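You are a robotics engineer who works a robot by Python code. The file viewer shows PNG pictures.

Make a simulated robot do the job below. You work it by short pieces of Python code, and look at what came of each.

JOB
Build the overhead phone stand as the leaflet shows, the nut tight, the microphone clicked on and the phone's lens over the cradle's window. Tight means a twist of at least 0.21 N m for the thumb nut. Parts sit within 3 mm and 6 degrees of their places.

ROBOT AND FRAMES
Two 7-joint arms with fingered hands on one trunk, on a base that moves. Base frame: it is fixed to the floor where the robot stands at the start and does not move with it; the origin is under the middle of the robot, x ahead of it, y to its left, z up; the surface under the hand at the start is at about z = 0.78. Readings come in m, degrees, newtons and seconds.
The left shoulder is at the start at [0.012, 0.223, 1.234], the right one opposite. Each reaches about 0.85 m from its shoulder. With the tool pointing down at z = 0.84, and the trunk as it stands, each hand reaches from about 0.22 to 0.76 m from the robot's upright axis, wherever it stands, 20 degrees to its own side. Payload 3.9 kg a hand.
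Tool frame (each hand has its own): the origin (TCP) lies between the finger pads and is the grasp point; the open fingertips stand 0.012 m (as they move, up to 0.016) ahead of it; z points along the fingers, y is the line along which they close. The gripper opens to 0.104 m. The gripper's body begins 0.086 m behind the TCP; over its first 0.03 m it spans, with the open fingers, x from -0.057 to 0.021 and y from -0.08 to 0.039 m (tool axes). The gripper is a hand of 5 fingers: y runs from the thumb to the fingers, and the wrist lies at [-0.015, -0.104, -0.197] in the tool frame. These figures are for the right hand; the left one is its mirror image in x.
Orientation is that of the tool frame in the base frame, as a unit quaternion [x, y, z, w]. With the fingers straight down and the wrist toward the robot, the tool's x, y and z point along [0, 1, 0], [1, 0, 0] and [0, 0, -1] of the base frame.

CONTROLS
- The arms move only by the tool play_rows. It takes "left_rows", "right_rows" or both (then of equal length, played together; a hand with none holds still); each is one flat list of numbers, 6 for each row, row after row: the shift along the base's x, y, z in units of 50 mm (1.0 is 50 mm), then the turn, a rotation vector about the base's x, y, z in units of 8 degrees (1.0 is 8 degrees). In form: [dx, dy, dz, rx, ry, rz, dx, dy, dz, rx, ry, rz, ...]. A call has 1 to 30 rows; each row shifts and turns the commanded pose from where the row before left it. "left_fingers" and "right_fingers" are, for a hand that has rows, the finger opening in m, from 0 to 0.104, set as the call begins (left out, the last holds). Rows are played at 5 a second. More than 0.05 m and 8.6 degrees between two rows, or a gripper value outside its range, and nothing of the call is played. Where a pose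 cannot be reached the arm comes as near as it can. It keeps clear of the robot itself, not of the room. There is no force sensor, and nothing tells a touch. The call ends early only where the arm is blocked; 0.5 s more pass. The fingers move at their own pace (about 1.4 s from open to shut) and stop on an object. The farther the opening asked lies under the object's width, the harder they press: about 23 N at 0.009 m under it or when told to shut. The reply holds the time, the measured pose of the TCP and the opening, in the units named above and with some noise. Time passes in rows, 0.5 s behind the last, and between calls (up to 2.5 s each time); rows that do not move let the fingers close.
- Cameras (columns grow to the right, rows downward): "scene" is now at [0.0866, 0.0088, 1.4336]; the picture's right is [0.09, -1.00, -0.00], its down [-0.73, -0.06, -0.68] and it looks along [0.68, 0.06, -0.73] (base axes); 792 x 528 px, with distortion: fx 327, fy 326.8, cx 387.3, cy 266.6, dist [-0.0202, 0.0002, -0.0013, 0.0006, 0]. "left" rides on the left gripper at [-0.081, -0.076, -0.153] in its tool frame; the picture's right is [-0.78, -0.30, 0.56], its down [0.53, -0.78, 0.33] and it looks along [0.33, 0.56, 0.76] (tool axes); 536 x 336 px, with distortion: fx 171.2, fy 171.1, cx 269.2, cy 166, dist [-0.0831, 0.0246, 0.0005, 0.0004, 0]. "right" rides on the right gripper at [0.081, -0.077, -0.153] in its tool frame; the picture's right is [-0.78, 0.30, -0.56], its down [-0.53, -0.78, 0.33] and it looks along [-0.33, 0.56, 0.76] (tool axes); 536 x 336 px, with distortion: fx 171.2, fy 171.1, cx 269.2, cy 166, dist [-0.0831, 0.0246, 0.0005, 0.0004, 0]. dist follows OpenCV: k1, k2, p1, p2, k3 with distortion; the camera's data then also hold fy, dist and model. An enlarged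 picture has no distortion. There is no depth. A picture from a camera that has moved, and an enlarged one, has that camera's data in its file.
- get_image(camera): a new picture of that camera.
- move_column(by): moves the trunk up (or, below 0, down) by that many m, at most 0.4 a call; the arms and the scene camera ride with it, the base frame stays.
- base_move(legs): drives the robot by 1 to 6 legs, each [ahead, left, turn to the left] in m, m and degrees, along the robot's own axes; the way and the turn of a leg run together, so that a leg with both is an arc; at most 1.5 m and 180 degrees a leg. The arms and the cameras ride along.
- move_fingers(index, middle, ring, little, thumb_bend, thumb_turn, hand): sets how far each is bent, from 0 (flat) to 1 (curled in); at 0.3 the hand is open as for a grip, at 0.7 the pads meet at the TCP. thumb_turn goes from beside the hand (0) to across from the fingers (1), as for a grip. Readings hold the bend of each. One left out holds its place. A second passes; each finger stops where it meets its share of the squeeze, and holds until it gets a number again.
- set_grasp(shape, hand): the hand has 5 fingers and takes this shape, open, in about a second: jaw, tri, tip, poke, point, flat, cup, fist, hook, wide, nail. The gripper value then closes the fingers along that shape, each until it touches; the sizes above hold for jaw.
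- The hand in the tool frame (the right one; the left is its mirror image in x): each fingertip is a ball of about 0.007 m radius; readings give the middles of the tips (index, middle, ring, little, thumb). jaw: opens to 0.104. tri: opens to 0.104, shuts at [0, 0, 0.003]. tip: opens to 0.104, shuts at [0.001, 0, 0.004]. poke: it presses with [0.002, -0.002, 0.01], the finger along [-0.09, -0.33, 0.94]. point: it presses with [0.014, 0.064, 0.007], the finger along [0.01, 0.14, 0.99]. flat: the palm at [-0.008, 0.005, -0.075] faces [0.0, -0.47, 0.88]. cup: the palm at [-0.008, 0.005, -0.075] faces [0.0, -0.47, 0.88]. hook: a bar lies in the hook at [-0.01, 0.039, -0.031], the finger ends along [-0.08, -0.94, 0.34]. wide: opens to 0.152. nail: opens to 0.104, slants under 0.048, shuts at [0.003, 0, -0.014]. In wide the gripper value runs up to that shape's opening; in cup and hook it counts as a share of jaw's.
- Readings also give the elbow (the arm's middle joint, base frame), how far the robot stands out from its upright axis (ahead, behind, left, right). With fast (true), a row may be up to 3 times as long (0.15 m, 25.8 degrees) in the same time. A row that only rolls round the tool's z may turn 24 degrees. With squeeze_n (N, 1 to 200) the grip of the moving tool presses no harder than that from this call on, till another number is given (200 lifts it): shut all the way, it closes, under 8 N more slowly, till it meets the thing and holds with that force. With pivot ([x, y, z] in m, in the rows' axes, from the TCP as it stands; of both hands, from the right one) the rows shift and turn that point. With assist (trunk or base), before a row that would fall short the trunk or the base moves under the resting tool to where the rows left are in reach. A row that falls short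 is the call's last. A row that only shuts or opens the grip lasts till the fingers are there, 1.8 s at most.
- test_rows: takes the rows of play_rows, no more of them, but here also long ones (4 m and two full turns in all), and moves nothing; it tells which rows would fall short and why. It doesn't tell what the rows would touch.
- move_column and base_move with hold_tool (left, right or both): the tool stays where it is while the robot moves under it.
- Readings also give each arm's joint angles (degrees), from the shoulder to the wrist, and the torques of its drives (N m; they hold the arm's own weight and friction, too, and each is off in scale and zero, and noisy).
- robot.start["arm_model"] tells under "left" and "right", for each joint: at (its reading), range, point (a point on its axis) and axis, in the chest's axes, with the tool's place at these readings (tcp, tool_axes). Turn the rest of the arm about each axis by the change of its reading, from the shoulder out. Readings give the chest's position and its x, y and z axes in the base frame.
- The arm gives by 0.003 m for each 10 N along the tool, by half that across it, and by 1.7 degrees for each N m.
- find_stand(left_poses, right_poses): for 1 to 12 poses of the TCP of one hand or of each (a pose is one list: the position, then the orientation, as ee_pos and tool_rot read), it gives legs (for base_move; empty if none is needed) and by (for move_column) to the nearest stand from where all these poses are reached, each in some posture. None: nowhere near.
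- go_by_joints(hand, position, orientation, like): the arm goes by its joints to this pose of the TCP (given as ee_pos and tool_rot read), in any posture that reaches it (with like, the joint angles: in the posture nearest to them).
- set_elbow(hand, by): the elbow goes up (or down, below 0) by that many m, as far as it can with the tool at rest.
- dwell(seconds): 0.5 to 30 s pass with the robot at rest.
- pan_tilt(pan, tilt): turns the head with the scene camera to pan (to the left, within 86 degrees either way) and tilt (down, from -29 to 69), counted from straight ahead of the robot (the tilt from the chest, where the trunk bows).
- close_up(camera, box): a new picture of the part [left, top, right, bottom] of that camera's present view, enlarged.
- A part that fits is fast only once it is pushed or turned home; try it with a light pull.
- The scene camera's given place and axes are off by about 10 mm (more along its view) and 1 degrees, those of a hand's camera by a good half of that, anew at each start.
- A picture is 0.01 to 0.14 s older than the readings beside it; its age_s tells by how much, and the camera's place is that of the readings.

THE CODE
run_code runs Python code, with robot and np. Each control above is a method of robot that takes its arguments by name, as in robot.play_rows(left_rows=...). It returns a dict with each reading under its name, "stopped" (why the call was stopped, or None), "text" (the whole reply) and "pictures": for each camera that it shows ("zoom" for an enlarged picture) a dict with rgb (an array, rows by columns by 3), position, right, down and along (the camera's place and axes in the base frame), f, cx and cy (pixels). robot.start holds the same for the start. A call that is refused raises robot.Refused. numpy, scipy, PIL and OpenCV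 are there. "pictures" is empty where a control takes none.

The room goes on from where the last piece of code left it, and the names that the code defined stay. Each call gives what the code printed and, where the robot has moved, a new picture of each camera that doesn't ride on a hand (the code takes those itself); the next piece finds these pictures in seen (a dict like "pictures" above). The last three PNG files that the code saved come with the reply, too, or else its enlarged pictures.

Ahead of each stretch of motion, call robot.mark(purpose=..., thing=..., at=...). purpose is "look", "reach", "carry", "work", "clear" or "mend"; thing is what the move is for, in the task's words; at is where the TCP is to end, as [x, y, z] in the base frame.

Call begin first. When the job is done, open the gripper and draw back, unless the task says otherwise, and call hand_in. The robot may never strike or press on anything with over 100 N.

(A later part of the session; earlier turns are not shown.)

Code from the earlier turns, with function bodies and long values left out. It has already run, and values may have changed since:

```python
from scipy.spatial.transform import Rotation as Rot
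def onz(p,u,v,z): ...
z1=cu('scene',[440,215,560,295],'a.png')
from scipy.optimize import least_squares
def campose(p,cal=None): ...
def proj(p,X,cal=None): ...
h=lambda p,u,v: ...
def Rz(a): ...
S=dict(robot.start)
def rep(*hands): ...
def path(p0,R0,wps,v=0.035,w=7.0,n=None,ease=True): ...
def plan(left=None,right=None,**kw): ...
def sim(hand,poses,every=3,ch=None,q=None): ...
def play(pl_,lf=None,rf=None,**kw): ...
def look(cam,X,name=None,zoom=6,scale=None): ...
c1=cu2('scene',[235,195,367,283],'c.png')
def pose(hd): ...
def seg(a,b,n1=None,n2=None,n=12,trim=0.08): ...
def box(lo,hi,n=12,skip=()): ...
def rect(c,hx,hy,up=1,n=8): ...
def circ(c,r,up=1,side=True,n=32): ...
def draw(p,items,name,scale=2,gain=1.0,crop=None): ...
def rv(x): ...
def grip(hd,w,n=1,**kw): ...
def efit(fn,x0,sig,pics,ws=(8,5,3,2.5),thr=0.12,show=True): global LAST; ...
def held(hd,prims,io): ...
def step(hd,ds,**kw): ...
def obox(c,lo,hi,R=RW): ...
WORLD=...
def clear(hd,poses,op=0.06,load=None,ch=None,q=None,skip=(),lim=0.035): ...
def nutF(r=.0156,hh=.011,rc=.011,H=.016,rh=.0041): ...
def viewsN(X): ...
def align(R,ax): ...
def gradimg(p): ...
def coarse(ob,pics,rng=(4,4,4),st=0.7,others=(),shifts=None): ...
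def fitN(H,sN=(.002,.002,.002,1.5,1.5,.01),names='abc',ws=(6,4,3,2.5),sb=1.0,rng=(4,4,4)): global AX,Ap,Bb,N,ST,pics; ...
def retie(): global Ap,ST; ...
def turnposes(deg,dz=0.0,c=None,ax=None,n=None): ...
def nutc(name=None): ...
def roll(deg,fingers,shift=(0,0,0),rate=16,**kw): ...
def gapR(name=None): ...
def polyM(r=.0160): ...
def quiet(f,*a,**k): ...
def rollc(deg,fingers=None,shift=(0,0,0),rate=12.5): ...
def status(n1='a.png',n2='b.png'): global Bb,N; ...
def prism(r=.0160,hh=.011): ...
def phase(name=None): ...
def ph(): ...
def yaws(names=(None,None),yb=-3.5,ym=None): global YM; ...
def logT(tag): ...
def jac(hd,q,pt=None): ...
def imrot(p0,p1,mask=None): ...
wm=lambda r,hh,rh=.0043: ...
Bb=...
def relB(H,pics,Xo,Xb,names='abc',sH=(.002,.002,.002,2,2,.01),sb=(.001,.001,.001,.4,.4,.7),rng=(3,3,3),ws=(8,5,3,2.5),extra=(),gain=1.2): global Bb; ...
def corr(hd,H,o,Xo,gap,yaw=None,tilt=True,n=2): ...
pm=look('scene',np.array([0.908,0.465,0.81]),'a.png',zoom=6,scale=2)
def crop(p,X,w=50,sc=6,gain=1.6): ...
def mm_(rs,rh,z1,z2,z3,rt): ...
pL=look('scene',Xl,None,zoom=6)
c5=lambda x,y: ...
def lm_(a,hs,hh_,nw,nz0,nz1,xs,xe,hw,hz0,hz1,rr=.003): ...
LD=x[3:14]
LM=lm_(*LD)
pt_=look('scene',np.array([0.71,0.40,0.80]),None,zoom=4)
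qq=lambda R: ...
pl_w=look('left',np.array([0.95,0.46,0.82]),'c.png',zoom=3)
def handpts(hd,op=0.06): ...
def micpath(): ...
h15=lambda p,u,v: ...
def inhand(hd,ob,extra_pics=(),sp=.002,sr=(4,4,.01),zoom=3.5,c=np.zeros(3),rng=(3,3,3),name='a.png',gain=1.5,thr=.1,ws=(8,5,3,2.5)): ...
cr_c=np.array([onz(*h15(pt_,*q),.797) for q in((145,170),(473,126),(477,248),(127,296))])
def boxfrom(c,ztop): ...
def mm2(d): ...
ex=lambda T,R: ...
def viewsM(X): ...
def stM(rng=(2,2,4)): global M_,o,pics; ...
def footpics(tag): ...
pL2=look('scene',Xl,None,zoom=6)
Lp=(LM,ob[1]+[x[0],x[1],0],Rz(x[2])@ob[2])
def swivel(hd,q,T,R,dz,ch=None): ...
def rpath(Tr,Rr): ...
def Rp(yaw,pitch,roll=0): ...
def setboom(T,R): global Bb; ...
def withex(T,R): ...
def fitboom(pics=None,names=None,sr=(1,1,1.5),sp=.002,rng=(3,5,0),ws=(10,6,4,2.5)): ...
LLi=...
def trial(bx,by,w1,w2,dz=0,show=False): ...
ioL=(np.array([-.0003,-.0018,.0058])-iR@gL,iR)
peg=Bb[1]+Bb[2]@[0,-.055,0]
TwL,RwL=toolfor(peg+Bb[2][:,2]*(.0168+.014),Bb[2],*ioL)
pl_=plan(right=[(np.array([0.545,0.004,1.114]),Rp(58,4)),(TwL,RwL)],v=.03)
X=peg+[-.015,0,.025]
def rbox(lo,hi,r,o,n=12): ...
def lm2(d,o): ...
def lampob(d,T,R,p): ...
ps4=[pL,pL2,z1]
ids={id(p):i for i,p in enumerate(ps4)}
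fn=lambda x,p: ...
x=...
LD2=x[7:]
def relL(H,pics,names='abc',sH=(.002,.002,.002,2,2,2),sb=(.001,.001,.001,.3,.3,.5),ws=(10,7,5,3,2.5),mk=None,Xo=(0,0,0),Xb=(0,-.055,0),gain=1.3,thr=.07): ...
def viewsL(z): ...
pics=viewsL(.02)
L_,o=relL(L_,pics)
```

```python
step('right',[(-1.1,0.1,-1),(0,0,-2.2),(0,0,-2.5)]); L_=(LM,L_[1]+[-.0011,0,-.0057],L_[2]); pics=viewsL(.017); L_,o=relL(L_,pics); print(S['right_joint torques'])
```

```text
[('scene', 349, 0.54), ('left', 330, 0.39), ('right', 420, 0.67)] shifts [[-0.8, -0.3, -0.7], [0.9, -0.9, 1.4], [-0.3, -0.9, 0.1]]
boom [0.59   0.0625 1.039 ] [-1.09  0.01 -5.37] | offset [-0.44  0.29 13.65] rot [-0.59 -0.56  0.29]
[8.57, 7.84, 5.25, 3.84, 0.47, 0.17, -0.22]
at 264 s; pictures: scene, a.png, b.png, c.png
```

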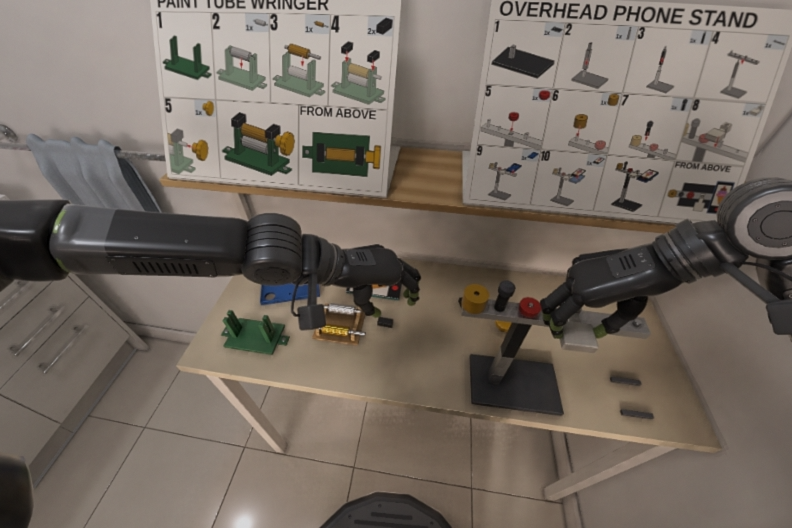

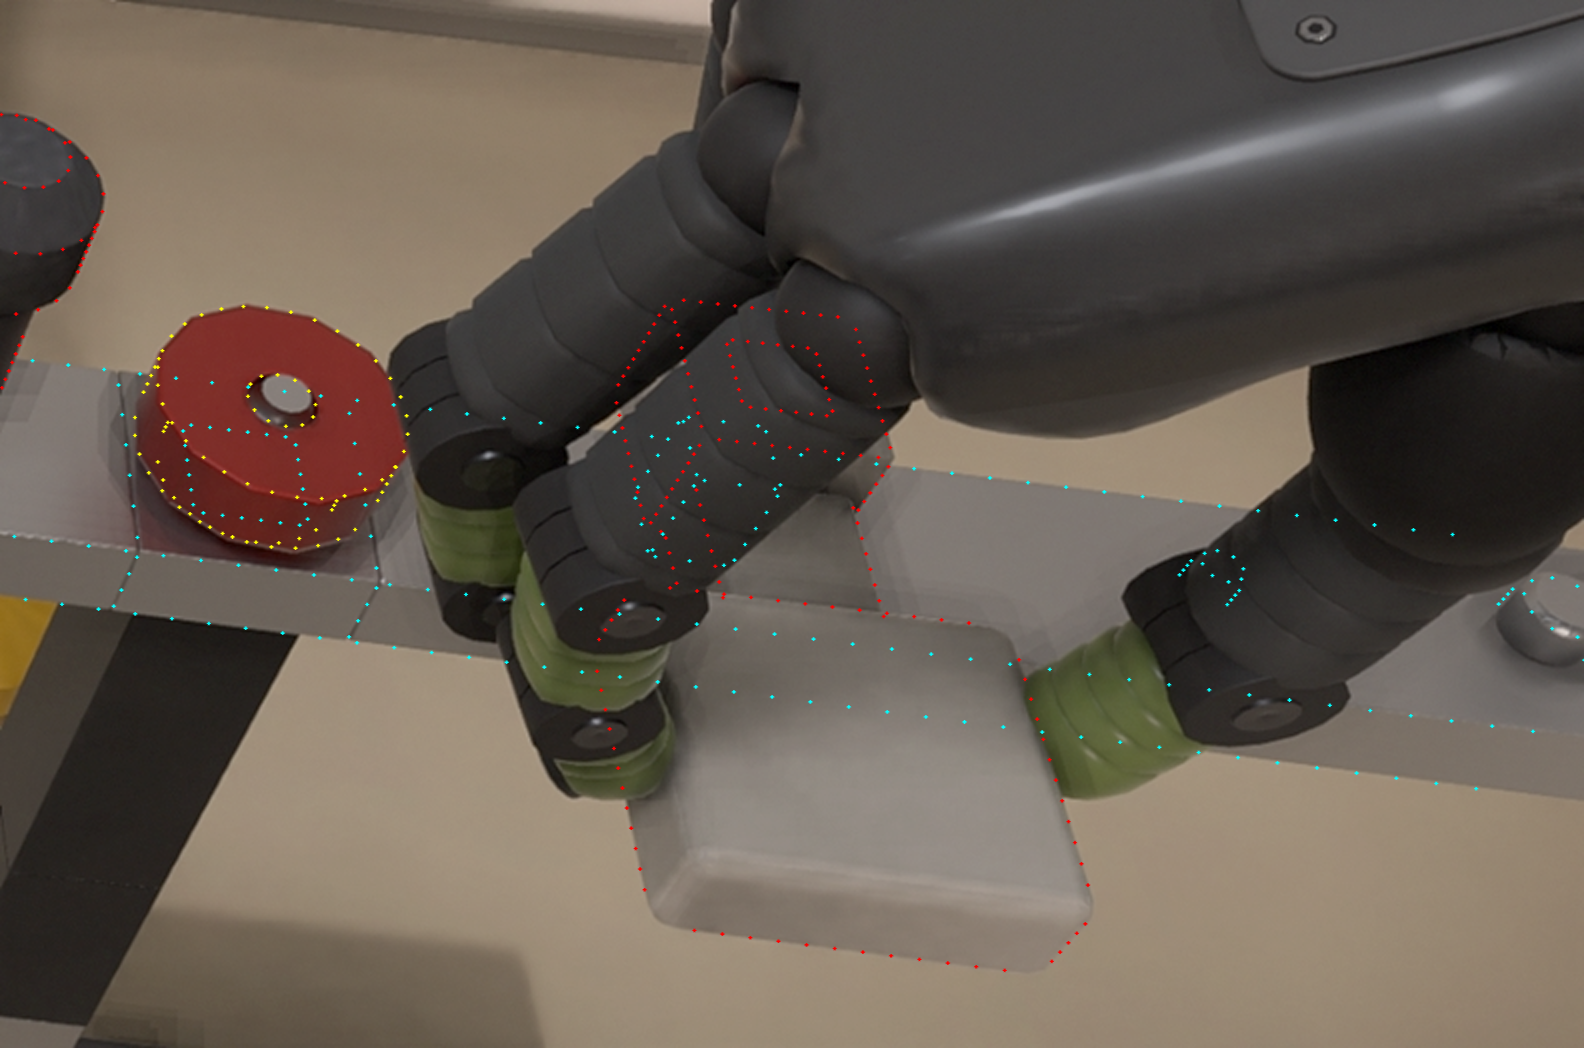

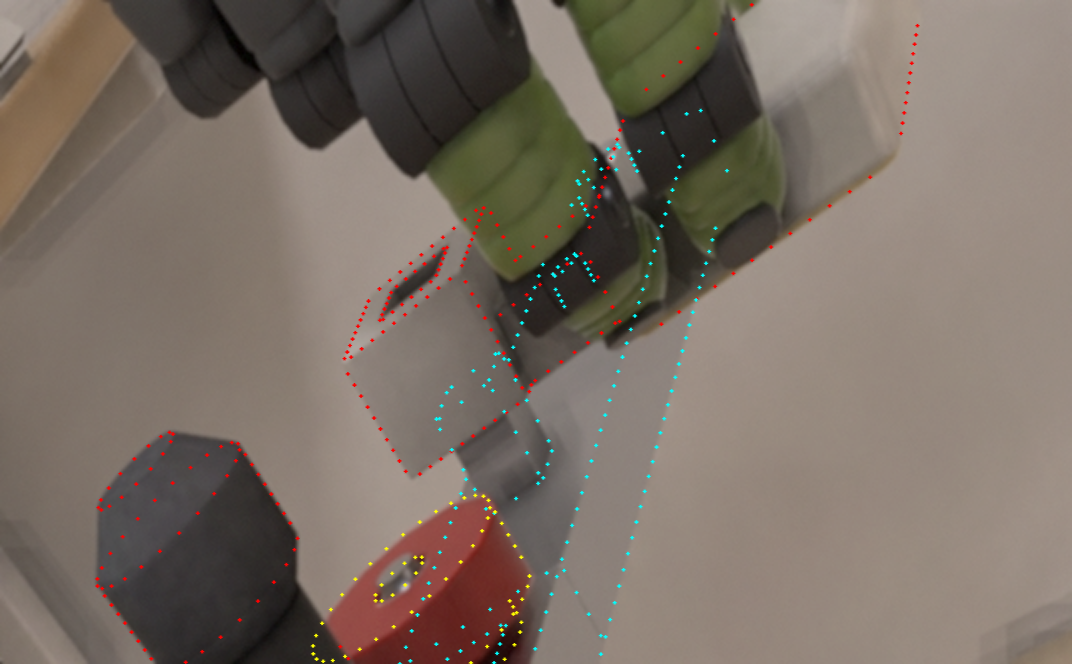

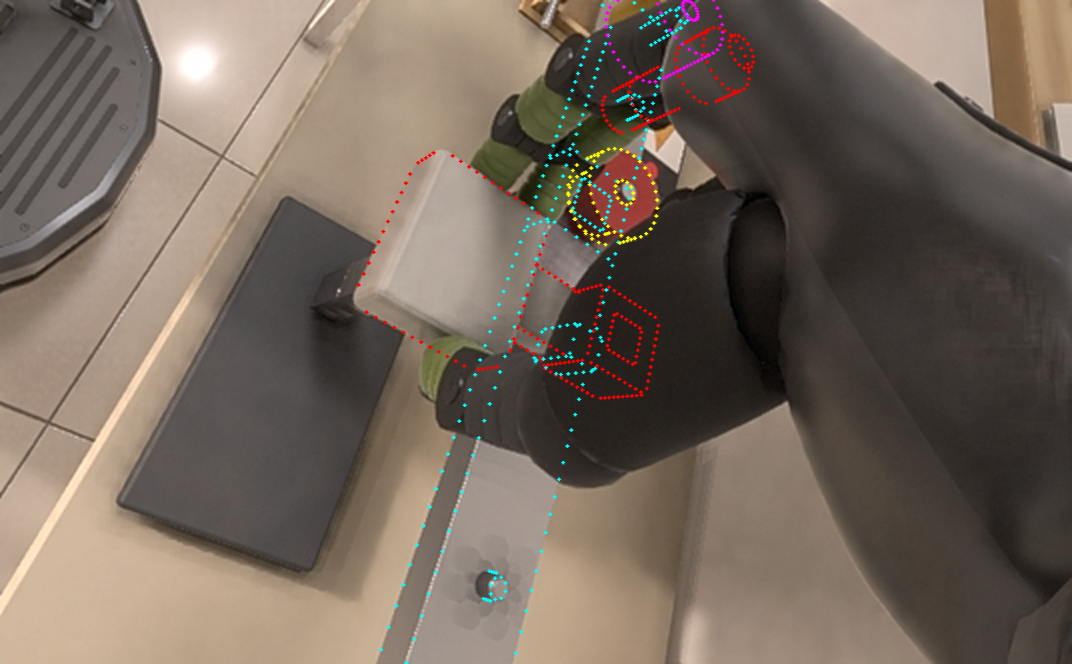

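```python
step('right',[(0.3,-0.3,-4,.3,.3,0),(0,-0.1,-4.5),(0,-0.1,-4),(0,0,-2)]); L_=(LM,L_[1]+[.0003,-.0005,-.0137],L_[2]); pics=viewsL(.01); L_,o=relL(L_,pics); print(S['right_joint torques']); rep('right')
```

```text
[('scene', 359, 0.53), ('left', 350, 0.57), ('right', 407, 0.65)] shifts [[-1.5, -0.1, 0.2], [0.3, -0.0, 1.9], [-2.0, -1.6, 1.0]]
boom [0.5902 0.0624 1.0387] [-0.97  0.   -5.4 ] | offset [-0.29 -0.1   0.76] rot [-0.36 -0.84  0.54]
[8.71, 8.25, 4.43, 3.67, 0.4, 0.15, -0.2]
right [0.541  0.0125 1.0542] y [ 0.084  0.996 -0.013] z [ 0.012 -0.014 -1.   ] open 0.036 q [35.6, 55.6, -15.3, 119.1, 99.1, -95.3, -37.1] elb [0.3361, -0.2361, 1.0894]
t 265.4 stopped None base [0.1994, 0.2532, -0.2] out [0.462, 0.335, 0.514, 0.572]
at 265 s; pictures: scene, a.png, b.png, c.png
```

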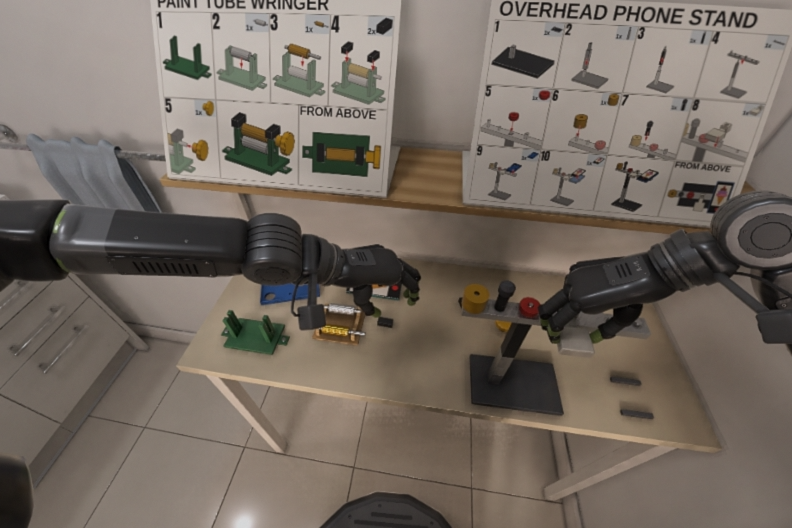

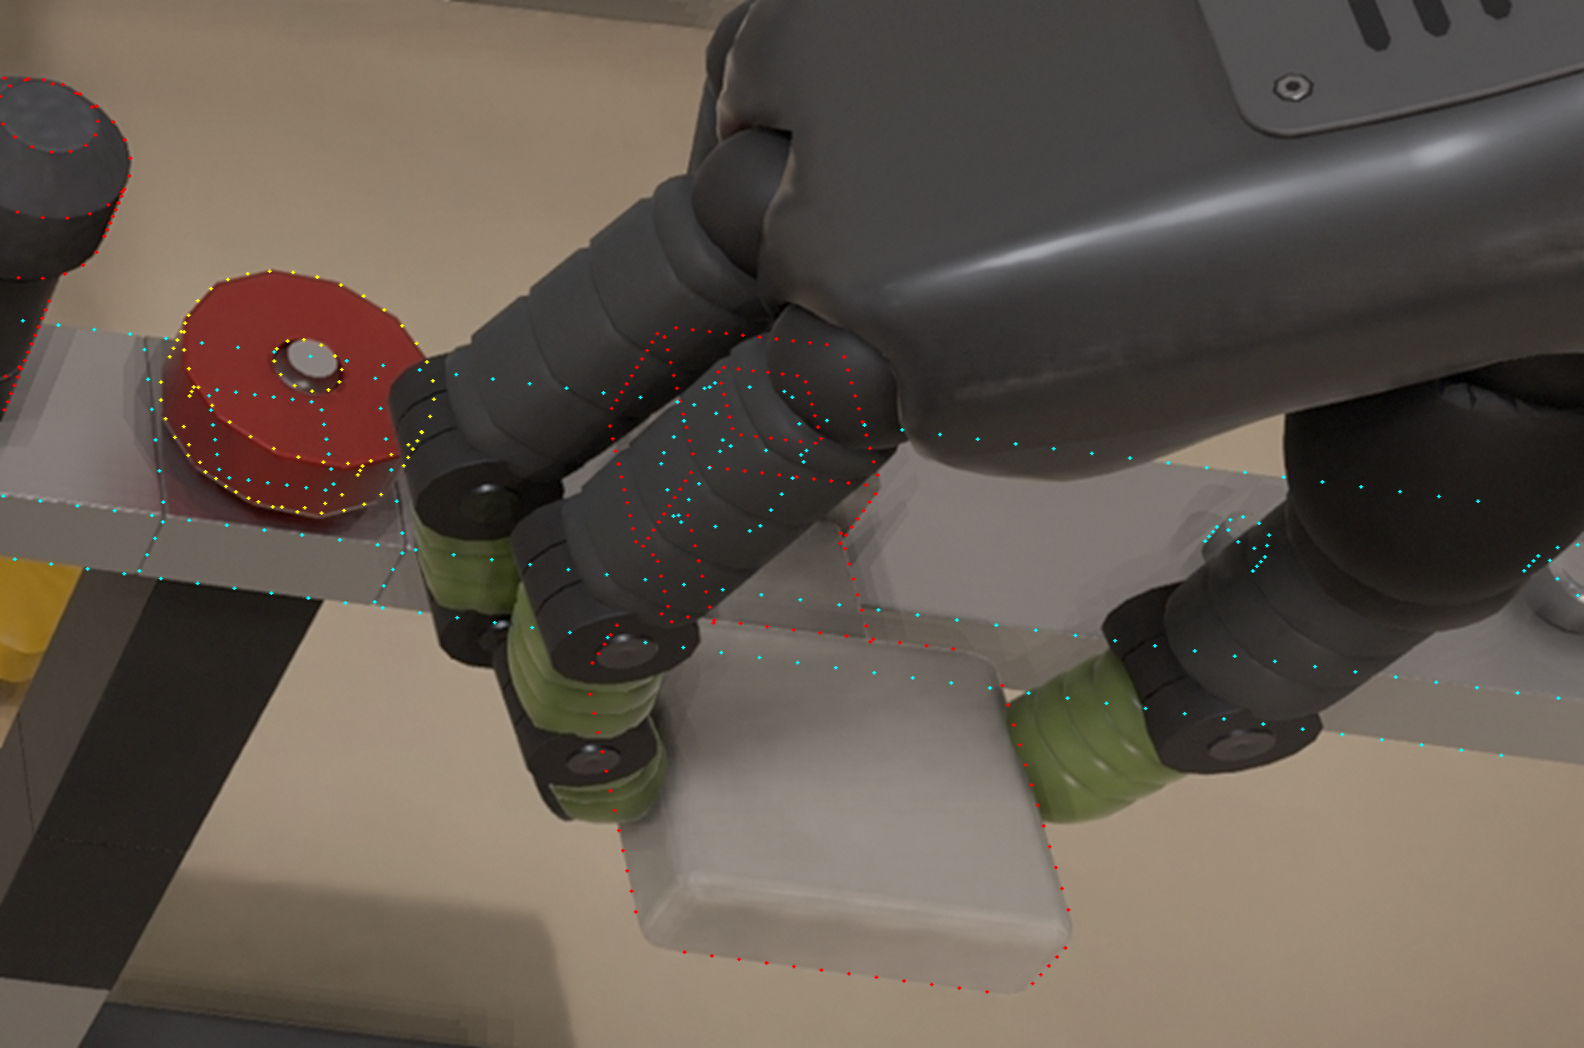

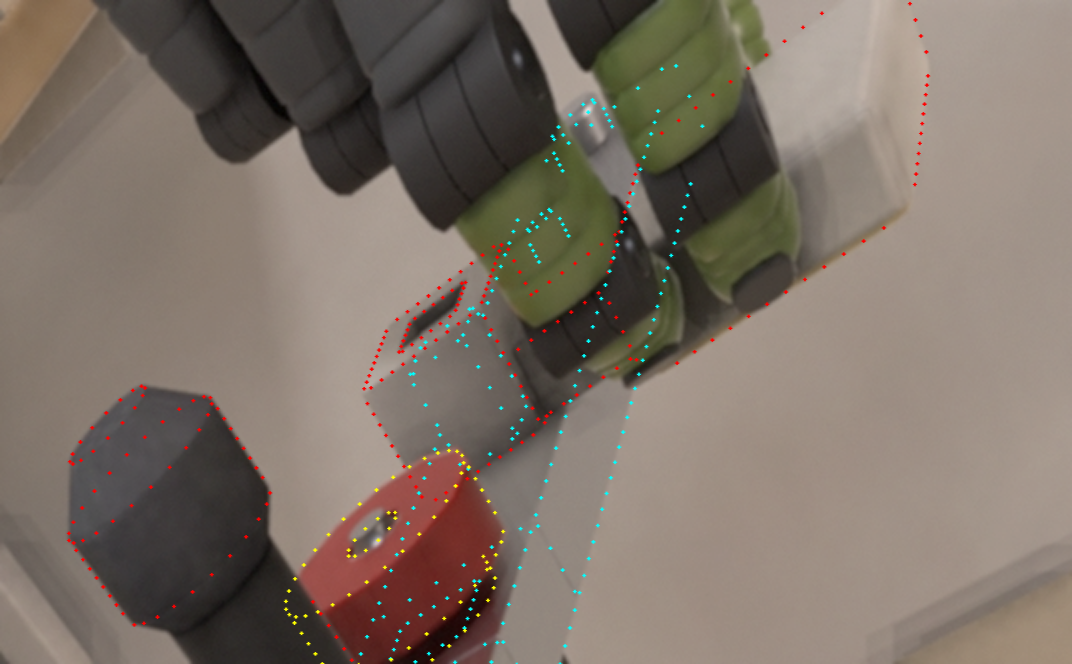

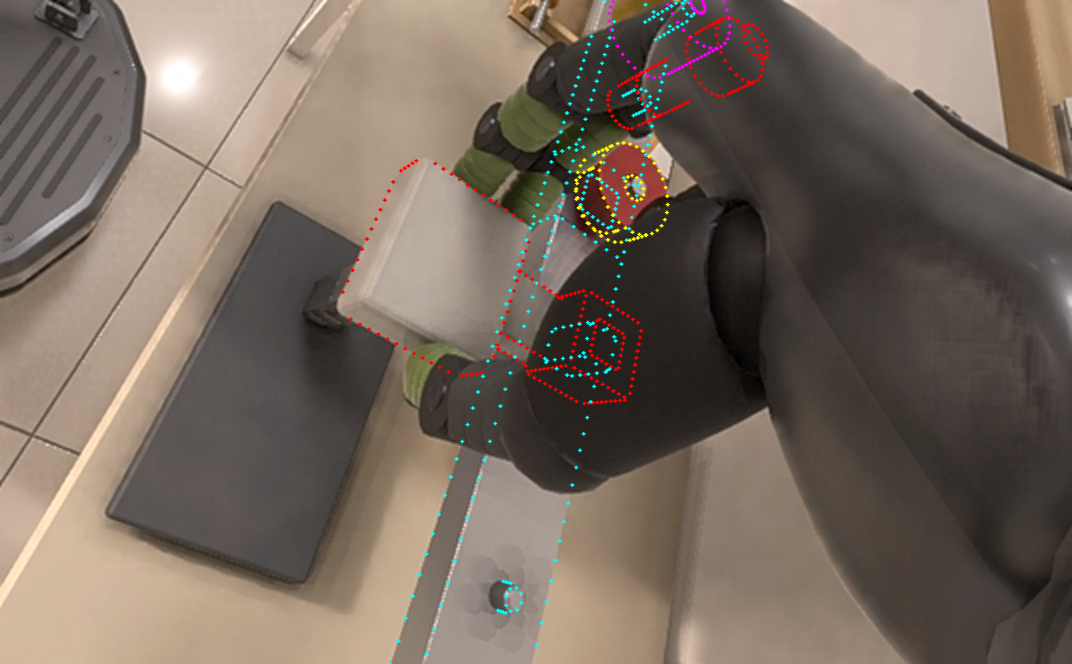

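```python
step('right',[(0,0,-1.3,0,0.4,-0.3)]); robot.mark(purpose='clear',thing='lamp',at=[0.60,-0.235,0.95]); grip('right',0.056); rep('right')
WORLD['lampon']=obox(Bb[1],[-.071,-.077,0],[.011,-.033,.02],Bb[2])
L_,o=relL(L_,viewsL(.01),names='')
Tr,Rr=pose('right'); pinS=Bb[1]+Bb[2]@[0,-.1182,.003]; pinB=Bb[1]+Bb[2]@[0,-.1583,.003]; print(pinS,pinB)
def camview(hd,T,R,X):
    sx=1 if hd=='right' else -1; o=T+R@np.array([.081*sx,-.077,-.153]); A_=np.array([[-.78,.30*sx,-.56*sx],[-.53*sx,-.78,.33],[-.33*sx,.56,.76]]); v=(np.atleast_2d(X)-o)@R@A_.T
    return o.round(3),(v[:,:2]/v[:,2:]).round(2).tolist()
for Tp,Rpk in ((np.array([0.607,-0.215,0.94]),Rp(12,30)),(np.array([0.61,-0.20,0.955]),Rp(18,36))):
    print(camview('right',Tp,Rpk,[pinS,pinB]))
    for nm,w_ in (('a',[(Tr+[0,0,.03],Rr),(np.array([0.545,-0.04,1.105]),Rp(55,12)),(np.array([0.555,-0.12,1.10]),Rp(20,28)),(np.array([0.575,-0.2,1.05]),Rp(8,32)),(Tp,Rpk)]),):
        P_=path(Tr,Rr,w_,v=.03); clear('right',P_[1:],op=.056,lim=.04); sim('right',P_,4)
```

```text
right [0.5431 0.0139 1.0523] y [ 0.084  0.996 -0.015] z [ 0.004 -0.016 -1.   ] open 0.0561 q [35.7, 55.5, -15.6, 118.9, 99.2, -95.6, -37.0] elb [0.336, -0.2387, 1.0908]
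t 267.4 stopped None base [0.1994, 0.2532, -0.2] out [0.462, 0.336, 0.514, 0.571]
[('scene', 362, 0.52), ('left', 326, 0.58), ('right', 409, 0.57)] shifts [[-1.1, -0.2, -0.2], [0.3, 0.3, 1.8], [0.6, -0.3, 0.3]]
boom [0.5901 0.0623 1.0389] [-1.04 -0.07 -5.52] | offset [ 0.26 -0.17  1.03] rot [ 0.04 -2.33  0.22]
[ 0.5788 -0.0552  1.0441] [ 0.5749 -0.0951  1.0448]
(array([ 0.45 , -0.166,  1.034]), [[-0.61, -1.28], [-0.29, -1.0]])
right 19 rows; end q [-12.  30.  38. 107.  73. -57. -40.] elbow [ 0.17 -0.14  0.96] ikerr 0.0 | {'stud/tip': (0.023, 0), 'stud/dip': (0.036, 0), 'boom/tip': (0.038, 0), 'sq/tip': (0.038, 2), 'micon/pip': (0.037, 0), 'micon/pipM': (0.04, 0), 'lampon/tip': (0.019, 0), 'lampon/dip': (0.035, 0), 'lampon/thumbtip': (0.018, 0), 'doorframe/elbow': (0.006, 4), 'wall/elbow': (0.026, 4), 'doorframe/forearm': (0.039, 4)}
0 [0.543 0.014 1.07 ] [ 40.  55. -17. 118. 100. -98. -35.] err 0.0 elbow [ 0.35 -0.23  1.1 ] wrist [ 0.55 -0.09  1.27]
4 [ 0.544 -0.022  1.103] [ 21.  65.   5. 123. 102. -84. -24.] err 0.0 elbow [ 0.28 -0.27  1.11] wrist [ 0.5  -0.15  1.28]
8 [ 0.548 -0.075  1.104] [ -5.  54.  37. 130.  90. -78. -14.] err 0.0 elbow [ 0.21 -0.24  1.05] wrist [ 0.43 -0.19  1.25]
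12 [ 0.56  -0.149  1.091] [-12.  40.  48. 131.  75. -72. -12.] err 0.0 elbow [ 0.17 -0.19  1.  ] wrist [ 0.38 -0.21  1.21]
16 [ 0.589 -0.21   1.006] [-13.  32.  44. 117.  71. -62. -28.] err 0.0 elbow [ 0.16 -0.16  0.97] wrist [ 0.4  -0.26  1.12]
19 [ 0.607 -0.215  0.94 ] [-12.  30.  38. 107.  73. -57. -40.] err 0.0 elbow [ 0.17 -0.14  0.96] wrist [ 0.43 -0.27  1.06]
(array([ 0.44 , -0.17 ,  1.034]), [[-0.47, -0.92], [-0.24, -0.73]])
right 19 rows; end q [-10.  29.  40. 105.  83. -59. -50.] elbow [ 0.17 -0.14  0.95] ikerr 0.0 | {'stud/tip': (0.022, 0), 'stud/dip': (0.035, 0), 'boom/tip': (0.038, 0), 'sq/tip': (0.038, 2), 'micon/pip': (0.037, 0), 'micon/pipM': (0.04, 0), 'lampon/tip': (0.018, 0), 'lampon/dip': (0.034, 0), 'lampon/thumbtip': (0.018, 0), 'doorframe/elbow': (0.006, 4), 'wall/elbow': (0.026, 4), 'doorframe/forearm': (0.039, 4)}
0 [0.543 0.014 1.07 ] [ 39.  55. -17. 118. 100. -98. -35.] err 0.0 elbow [ 0.35 -0.23  1.1 ] wrist [ 0.55 -0.09  1.27]
4 [ 0.544 -0.02   1.103] [ 22.  64.   4. 123. 102. -84. -24.] err 0.0 elbow [ 0.28 -0.27  1.11] wrist [ 0.5  -0.14  1.28]
8 [ 0.548 -0.072  1.104] [ -4.  55.  36. 129.  91. -78. -15.] err 0.0 elbow [ 0.21 -0.25  1.05] wrist [ 0.43 -0.18  1.26]
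12 [ 0.558 -0.14   1.095] [-12.  41.  48. 132.  76. -73. -11.] err 0.0 elbow [ 0.17 -0.2   1.  ] wrist [ 0.38 -0.21  1.22]
16 [ 0.587 -0.2    1.017] [-13.  31.  45. 118.  74. -62. -30.] err 0.0 elbow [ 0.16 -0.15  0.97] wrist [ 0.4  -0.26  1.12]
19 [ 0.61  -0.2    0.955] [-10.  29.  40. 105.  83. -59. -50.] err 0.0 elbow [ 0.17 -0.14  0.95] wrist [ 0.42 -0.28  1.05]
at 267 s; pictures: scene, 1250_zoom.png, 1252_zoom.png, 1254_zoom.png
```

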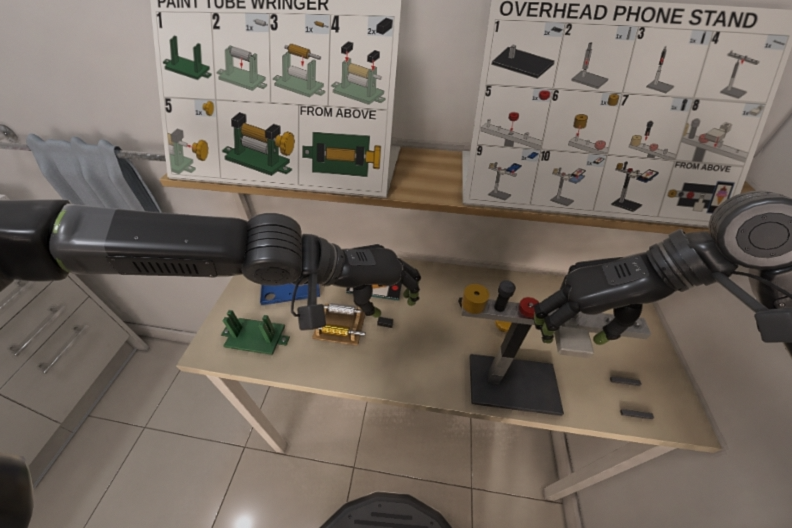

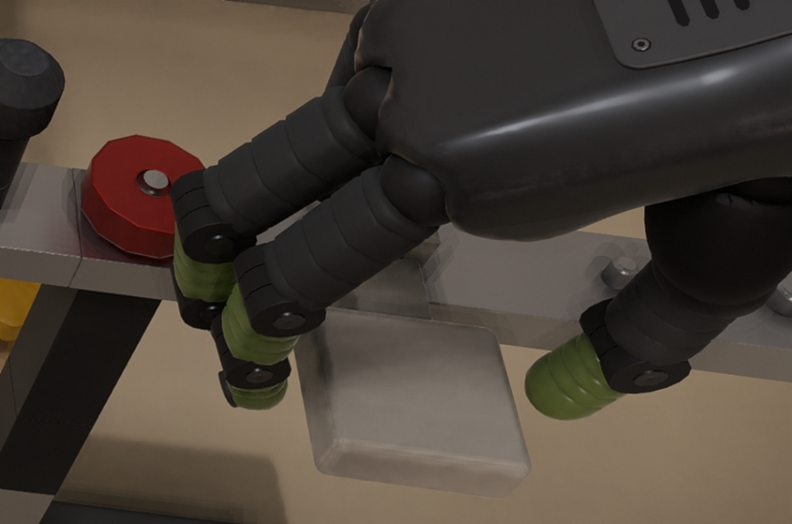

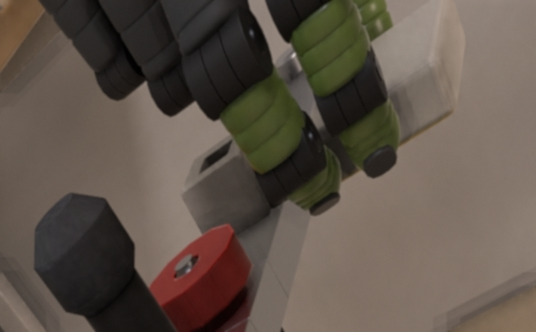

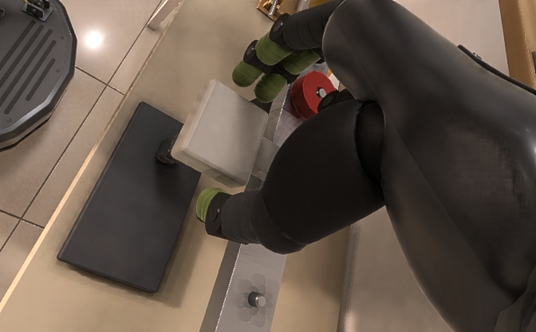

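```python
Tp,Rpk=np.array([0.605,-0.19,0.957]),Rp(18,38); print(camview('right',Tp,Rpk,[pinS,pinB]))
q0=np.array(S['right_joint angles'])
opts={'a':[(Tr+[0,0,.03],Rr),(np.array([0.545,-0.04,1.105]),Rp(55,12)),(np.array([0.555,-0.12,1.10]),Rp(20,28)),(np.array([0.575,-0.2,1.05]),Rp(8,32)),(Tp,Rpk)],
'b':[(Tr+[0,0,.028],Rr),(np.array([0.55,-0.005,1.088]),Rp(62,22)),(np.array([0.565,-0.08,1.09]),Rp(32,38)),(np.array([0.58,-0.185,1.06]),Rp(14,38)),(Tp,Rpk)],
'c':[(Tr+[-.05,0.004,.004],Rr),(np.array([0.48,0.0,1.01]),Rp(70,20)),(np.array([0.52,-0.08,0.965]),Rp(40,36)),(Tp,Rpk)],
'd':[(Tr+[0,0,.028],Rr),(np.array([0.57,0.005,1.09]),Rp(60,10,-10)),(np.array([0.59,-0.07,1.09]),Rp(25,30,-10)),(np.array([0.59,-0.185,1.06]),Rp(14,38)),(Tp,Rpk)]}
for nm,w_ in opts.items():
    for dz in (0,-.03):
        q=q0 if not dz else swivel('right',q0,Tr,Rr,dz)[0]
        P_=path(Tr,Rr,w_,v=.03); print(nm,dz,q[5].round(),end=' '); clear('right',P_[1:],op=.056,lim=.04,q=q,skip=('stud','sq'))
pc=look('scene',np.array([0.802,0.554,0.79]),'a.png',zoom=4,scale=2)
```

```text
(array([ 0.433, -0.161,  1.03 ]), [[-0.39, -0.82], [-0.17, -0.64]])
a 0 -96.0 right 19 rows; end q [-11.  26.  40. 107.  84. -58. -51.] elbow [ 0.17 -0.13  0.95] ikerr 0.0 | {'boom/tip': (0.038, 0), 'micon/pip': (0.037, 0), 'micon/pipM': (0.039, 0), 'lampon/tip': (0.018, 0), 'lampon/dip': (0.034, 0), 'lampon/thumbtip': (0.018, 0), 'doorframe/elbow': (0.006, 4), 'wall/elbow': (0.026, 4), 'doorframe/forearm': (0.039, 4)}
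a -0.03 -104.0 right 19 rows; end q [ -5.  20.  45. 107.  79. -67. -52.] elbow [ 0.19 -0.1   0.93] ikerr 0.0 | {'boom/tip': (0.038, 0), 'micon/pip': (0.037, 0), 'micon/pipM': (0.039, 0), 'lampon/tip': (0.018, 0), 'lampon/dip': (0.034, 0), 'lampon/thumbtip': (0.018, 0)}
b 0 -96.0 right 19 rows; end q [-14.  29.  39. 107.  86. -55. -50.] elbow [ 0.16 -0.14  0.96] ikerr 0.0 | {'boom/tip': (0.035, 0), 'boom/thumbtip': (0.019, 10), 'micon/dip': (0.04, 0), 'micon/pip': (0.036, 0), 'micon/pipM': (0.038, 0), 'lampon/tip': (0.016, 0), 'lampon/dip': (0.032, 0), 'lampon/thumbtip': (0.013, 0), 'doorframe/elbow': (0.022, 3)}
b -0.03 -104.0 right 19 rows; end q [ -6.  21.  44. 107.  80. -65. -52.] elbow [ 0.19 -0.1   0.93] ikerr 0.0 | {'boom/tip': (0.035, 0), 'boom/thumbtip': (0.019, 10), 'micon/dip': (0.04, 0), 'micon/pip': (0.036, 0), 'micon/pipM': (0.038, 0), 'lampon/tip': (0.016, 0), 'lampon/dip': (0.032, 0), 'lampon/thumbtip': (0.013, 0)}
c 0 -96.0 right 16 rows; end q [-16.  31.  37. 107.  88. -51. -50.] elbow [ 0.15 -0.15  0.97] ikerr 0.0002 | {'doorframe/elbow': (0.009, 2), 'lampon/curl': (-0.016, 4), 'lampon/tip': (0.009, 0), 'lampon/dip': (0.007, 4), 'lampon/pip': (-0.006, 6), 'lampon/thumbtip': (0.013, 0), 'lampon/thumb': (0.024, 0), 'lampon/pipM': (-0.006, 6), 'wall/elbow': (0.029, 2), 'lampon/mcp': (0.013, 5), 'boom/curl': (0.017, 9), 'lampon/palm': (0.038, 4), 'boom/mcp': (0.019, 9), 'boom/dip': (0.023, 10), 'boom/pip': (0.006, 10), 'boom/pipM': (-0.0, 11)}
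c -0.03 -104.0 right 16 rows; end q [ -8.  22.  43. 107.  81. -63. -52.] elbow [ 0.18 -0.11  0.94] ikerr 0.0001 | {'lampon/curl': (-0.016, 4), 'lampon/tip': (0.009, 0), 'lampon/dip': (0.007, 4), 'lampon/pip': (-0.006, 6), 'lampon/thumbtip': (0.013, 0), 'lampon/thumb': (0.024, 0), 'lampon/pipM': (-0.006, 6), 'lampon/mcp': (0.013, 5), 'boom/curl': (0.017, 9), 'lampon/palm': (0.038, 4), 'boom/mcp': (0.019, 9), 'boom/dip': (0.023, 10), 'boom/pip': (0.006, 10), 'boom/pipM': (-0.0, 11)}
d 0 -96.0 right 19 rows; end q [-15.  31.  38. 107.  88. -52. -50.] elbow [ 0.15 -0.15  0.96] ikerr 0.0001 | {'boom/tip': (0.034, 0), 'boom/thumbtip': (0.017, 11), 'micon/dip': (0.039, 1), 'micon/pip': (0.035, 0), 'micon/pipM': (0.037, 0), 'lampon/tip': (0.016, 0), 'lampon/dip': (0.032, 0), 'lampon/thumbtip': (0.014, 0), 'doorframe/elbow': (0.017, 5), 'wall/elbow': (0.037, 5)}
d -0.03 -104.0 right 19 rows; end q [ -8.  23.  43. 107.  81. -62. -51.] elbow [ 0.18 -0.11  0.94] ikerr 0.0001 | {'boom/tip': (0.034, 0), 'boom/thumbtip': (0.017, 11), 'micon/dip': (0.039, 1), 'micon/pip': (0.035, 0), 'micon/pipM': (0.037, 0), 'lampon/tip': (0.016, 0), 'lampon/dip': (0.032, 0), 'lampon/thumbtip': (0.014, 0)}
at 267 s; pictures: a.png
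```

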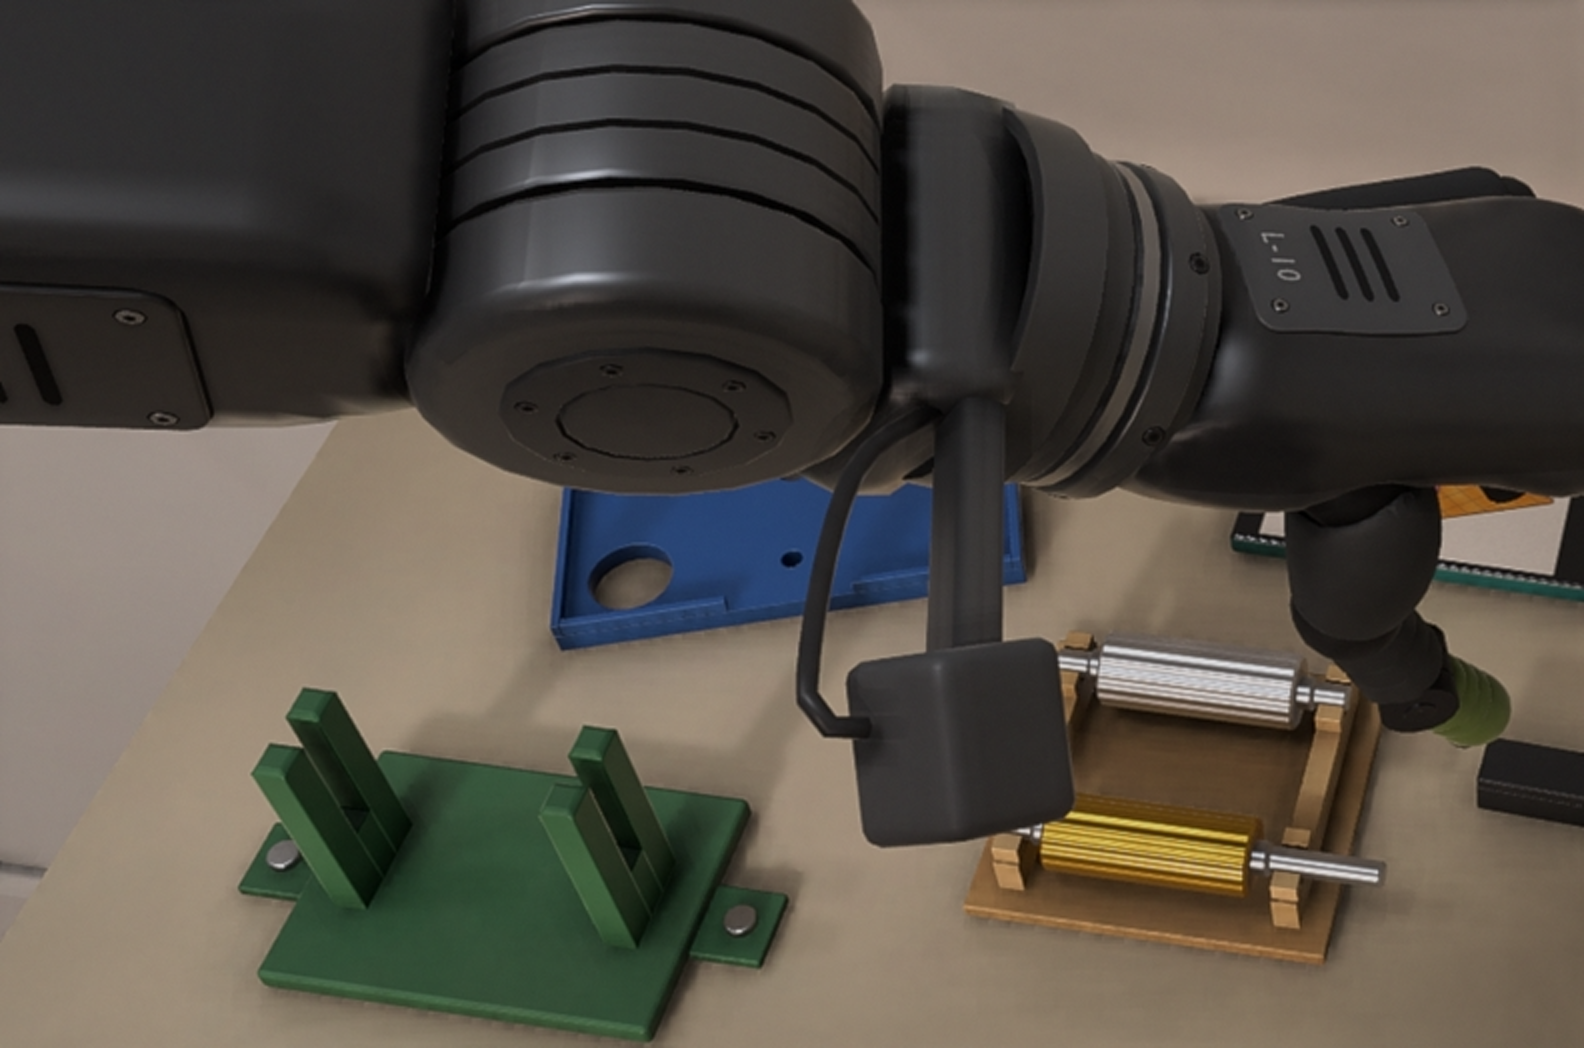

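```python
def cm_(d):
    a,b,tf,hr,tr,g,ys,rs,yb,rb,xw,yw,rw=d; out=[('solid',np.array([-a,-b,0]),np.array([a,b,tf]))]; X,Y,Z=np.eye(3)
    for sx in(-1,1):
        out+=[('solid',np.array([min(sx*a,sx*(a-tr)),-b,0]),np.array([max(sx*a,sx*(a-tr)),b,hr]))]
        out+=[seg([sx*a,-b,0],[sx*a,b,0],sx*X,-Z,14),seg([sx*a,-b,hr],[sx*a,b,hr],sx*X,Z,14),seg([sx*(a-tr),-b+tr,hr],[sx*(a-tr),b-tr,hr],-sx*X,Z,12),seg([sx*(a-tr),-b+tr,tf],[sx*(a-tr),b-tr,tf],-sx*X,-sx*X,10)]
        for sy in(-1,1):
            out+=[('solid',np.array([min(sx*g,sx*a),min(sy*b,sy*(b-tr)),0]),np.array([max(sx*g,sx*a),max(sy*b,sy*(b-tr)),hr]))]
            out+=[seg([sx*g,sy*b,hr],[sx*a,sy*b,hr],sy*Y,Z,12),seg([sx*g,sy*(b-tr),hr],[sx*(a-tr),sy*(b-tr),hr],-sy*Y,Z,10),seg([sx*g,sy*(b-tr),tf],[sx*(a-tr),sy*(b-tr),tf],-sy*Y,-sy*Y,8),seg([sx*a,sy*b,0],[sx*a,sy*b,hr],sx*X,sy*Y,4),seg([sx*g,sy*b,tf],[sx*g,sy*b,hr],-sx*X,sy*Y,3,.2)]
    for sy in(-1,1): out+=[seg([-a,sy*b,0],[a,sy*b,0],sy*Y,-Z,28),seg([-g,sy*b,tf],[g,sy*b,tf],sy*Y,Z,10)]
    for c_,r_,n in(([0,ys],rs,12),([0,yb],rb,16),([xw,yw],rw,28)): out+=circ([c_[0],c_[1],tf+1e-4],r_,1,side=False,n=n)+circ([c_[0],c_[1],-1e-4],r_,-1,side=False,n=n)
    return out
c0=cr_c.mean(0); Rc=Rz(105.15); loc=lambda X:Rc.T@(X-c0)
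for nm,q in(('small',(307,247)),('big',(311,182)),('win',(188,259))): print(nm,loc(onz(*h15(pt_,*q),.789)))
psC=[pt_,c1,pm,pl_w]; ids={id(p):i for i,p in enumerate(psC)}
fn=lambda x,p:(cm_(x[9:]),np.array([c0[0],c0[1],.781])+np.r_[x[1+2*ids[id(p)]:3+2*ids[id(p)]],0],Rz(x[0])@Rc)
d0=[.0745,.038,.008,.0145,.003,.021,.020,.0035,-.020,.0058,.055,.018,.0145]
x=efit(fn,np.r_[np.zeros(9),d0],np.r_[1,[.002]*8,.002,.001,.002,.002,.001,.002,.002,.001,.002,.001,.003,.003,.002],psC,ws=(8,6,4,3,2),thr=.07); CD=x[9:]; print(CD*1000,x[:9]); CM=cm_(CD); Cp=fn(x,pt_); print(Cp[1])
u,v=proj(pt_,c0).astype(int); draw(pt_,[fn(x,pt_)],'a.png',scale=5,gain=1.5,crop=(u-140,v-80,u+140,v+80)); draw(pl_w,[fn(x,pl_w)],'b.png',scale=4,gain=1.5,crop=(300,230,480,332))
gb=[onz(*h(pc,*q),.787) for q in((383,752),(748,800),(653,1030),(260,972))]; print('green base',np.array(gb))
ub=onz(*h(pc,655,885),.787); 
for z in (.84,.85,.86): print(z,onz(*h(pc,595,737),z),ub)
```

```text
small [ 0.0014  0.0163 -0.008 ]
big [ 0.0015 -0.0237 -0.008 ]
win [ 0.0532  0.0137 -0.008 ]
fit [('scene', 225, 0.12), ('scene', 236, 0.13), ('scene', 177, 0.13), ('left', 68, 0.23)] sd [0.0705 0.0002 0.0002 0.0002 0.0001 0.0002 0.0002 0.0004 0.0003 0.0001 0.0001 0.0003 0.0002 0.0001 0.0002 0.0004 0.0002 0.0004 0.0002 0.0003 0.0003
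 0.0002]
[ 73.6265  37.2011   7.2269  12.0378   0.03    21.3068  21.5374   0.3094 -21.5078   4.5565  55.2962  17.6712  15.4524] [0.359  0.0027 0.0014 0.0032 0.0016 0.0027 0.0014 0.0058 0.0007]
[0.8047 0.5554 0.781 ]
green base [[0.702  0.6571 0.787 ]
 [0.6938 0.5387 0.787 ]
 [0.6156 0.5428 0.787 ]
 [0.6246 0.6627 0.787 ]]
0.84 [0.6779 0.5666 0.84  ] [0.6622 0.5575 0.787 ]
0.85 [0.6713 0.5616 0.85  ] [0.6622 0.5575 0.787 ]
0.86 [0.6648 0.5566 0.86  ] [0.6622 0.5575 0.787 ]
at 267 s; pictures: a.png, b.png
```

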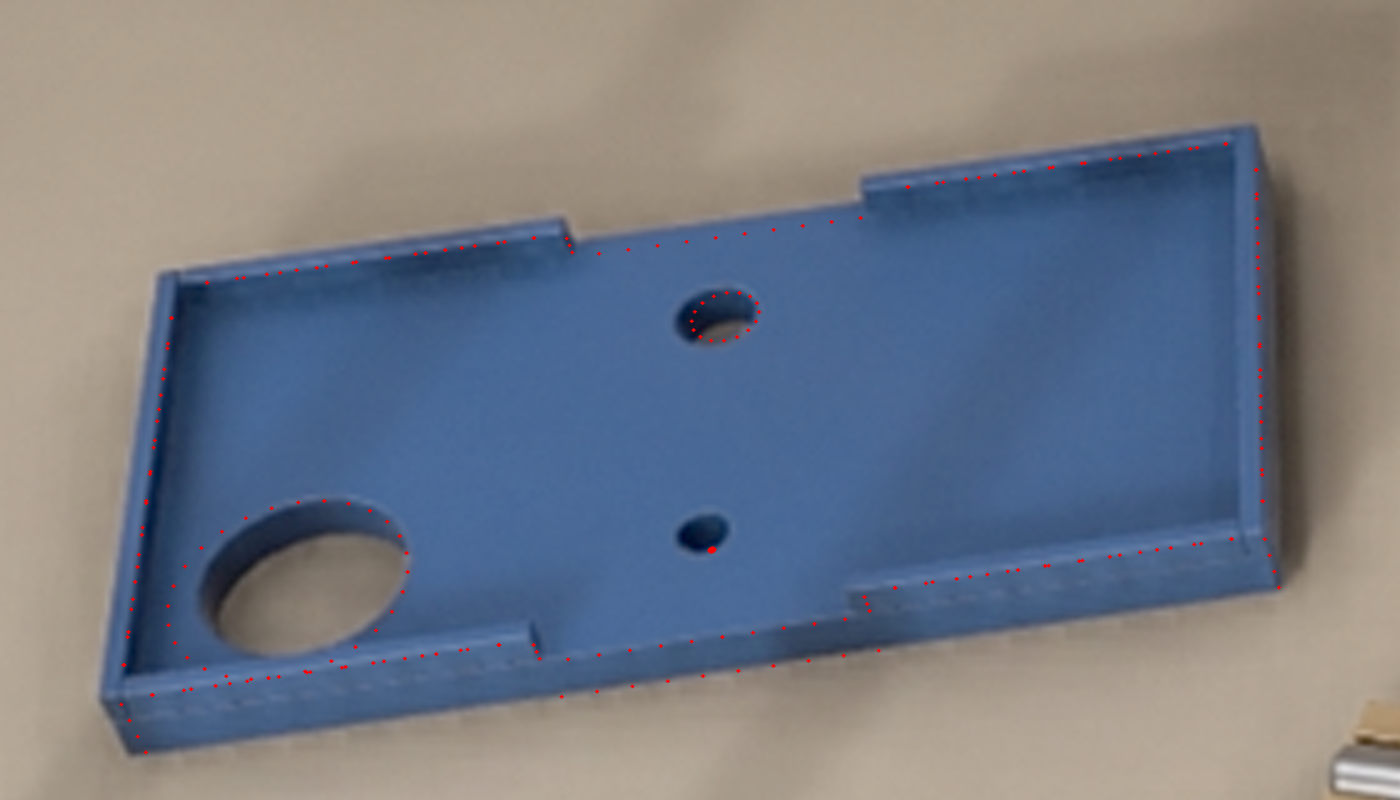

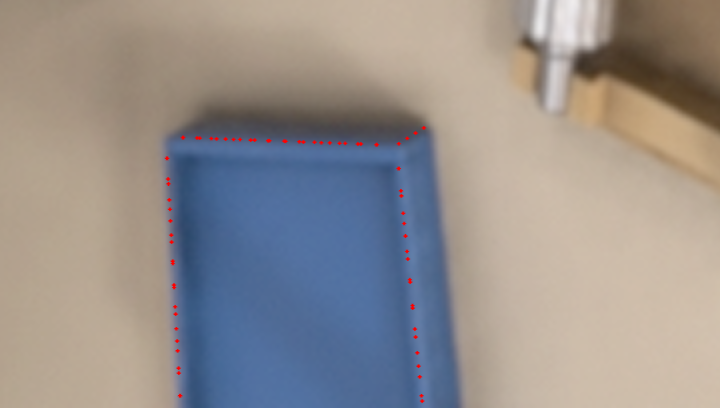

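```python
u0,v0=u-140,v-80; px=lambda x,y:np.array([u0+(x+.5)/5-.5,v0+(y+.5)/5-.5])
def pts_(d):
    a,b,tf,hr,tr,g,ys,yb,xw,yw=d
    return [((160,272),(a,-b,hr)),((1255,126),(-a,-b,hr)),((1266,535),(-a,b,hr)),((100,697),(a,b,hr)),((130,755),(a,b,0)),((1280,588),(-a,b,0)),((565,218),(g,-b,hr)),((578,241),(g,-b,tf)),((862,178),(-g,-b,hr)),((540,657),(g,b,tf)),((530,623),(g,b-tr,hr)),((848,590),(-g,b-tr,hr)),((855,615),(-g,b,tf)),((703,533),(0,ys,tf)),((716,317),(0,yb,tf)),((304,578),(xw,yw,tf)),((1233,144),(-a+tr,-b+tr,hr))]
f=lambda y:np.concatenate([proj(pt_,np.array([y[0],y[1],.781])+Rz(y[2])@np.array(X))-px(*q) for q,X in pts_(y[3:])])
s_=least_squares(f,[.805,.555,105.3,.0745,.038,.007,.013,.003,.021,.02,-.02,.053,.017],x_scale=np.r_[.001,.001,1,[.001]*10]); print(s_.x[:3],s_.x[3:]*1000,abs(s_.fun).max())
y=s_.x; c0=np.array([y[0],y[1],.781]); Rc=Rz(y[2]); a,b,tf,hr,tr,g,ys,yb,xw,yw=y[3:]
_cm=cm_
def cm_(d):
    out=_cm(d); return [(q[0],q[1]+2e-4,q[2]-2e-4) if q[0]=='solid' else q for q in out]
d0=[a,b,tf,hr,tr,g,ys,.0034,yb,.0057,xw,yw,.0135]; psC=[pt_,c1,pm]; ids={id(p):i for i,p in enumerate(psC)}
fn=lambda x,p:(cm_(x[7:]),c0+np.r_[x[1+2*ids[id(p)]:3+2*ids[id(p)]],0],Rz(x[0])@Rc)
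x=efit(fn,np.r_[np.zeros(7),d0],np.r_[.3,[.0005]*6,[.0003]*13],psC,ws=(2.5,2,1.5),thr=.07); CD=x[7:]; print(CD*1000,x[:7]); CM=cm_(CD); Cp=fn(x,pt_); print(Cp[1],y[2]+x[0])
draw(pt_,[fn(x,pt_)],'a.png',scale=5,gain=1.5,crop=(u-140,v-80,u+140,v+80))
```

```text
[  0.8063   0.5572 105.3854] [ 74.7893  38.5995   7.0839  11.3671   2.5766  20.2798  20.1362 -19.7875  52.1377  18.0941] 2.0137163406448337
fit [('scene', 296, 0.17), ('scene', 299, 0.19), ('scene', 238, 0.16)] sd [0.064  0.0001 0.0001 0.0001 0.0001 0.0001 0.0001 0.0001 0.0001 0.0001 0.0001 0.0001 0.0001 0.0002 0.0001 0.0002 0.0001 0.0001 0.0002 0.0001]
[ 75.0162  38.7241   7.1249  11.8726   2.959   20.275   20.1259   3.2146 -19.8817   5.2868  52.0677  17.8765  13.426 ] [ 0.0897 -0.0002  0.0001  0.0002  0.0003 -0.0002 -0.0001]
[0.8061 0.5573 0.781 ] 105.47513530529498
at 267 s; pictures: a.png
```

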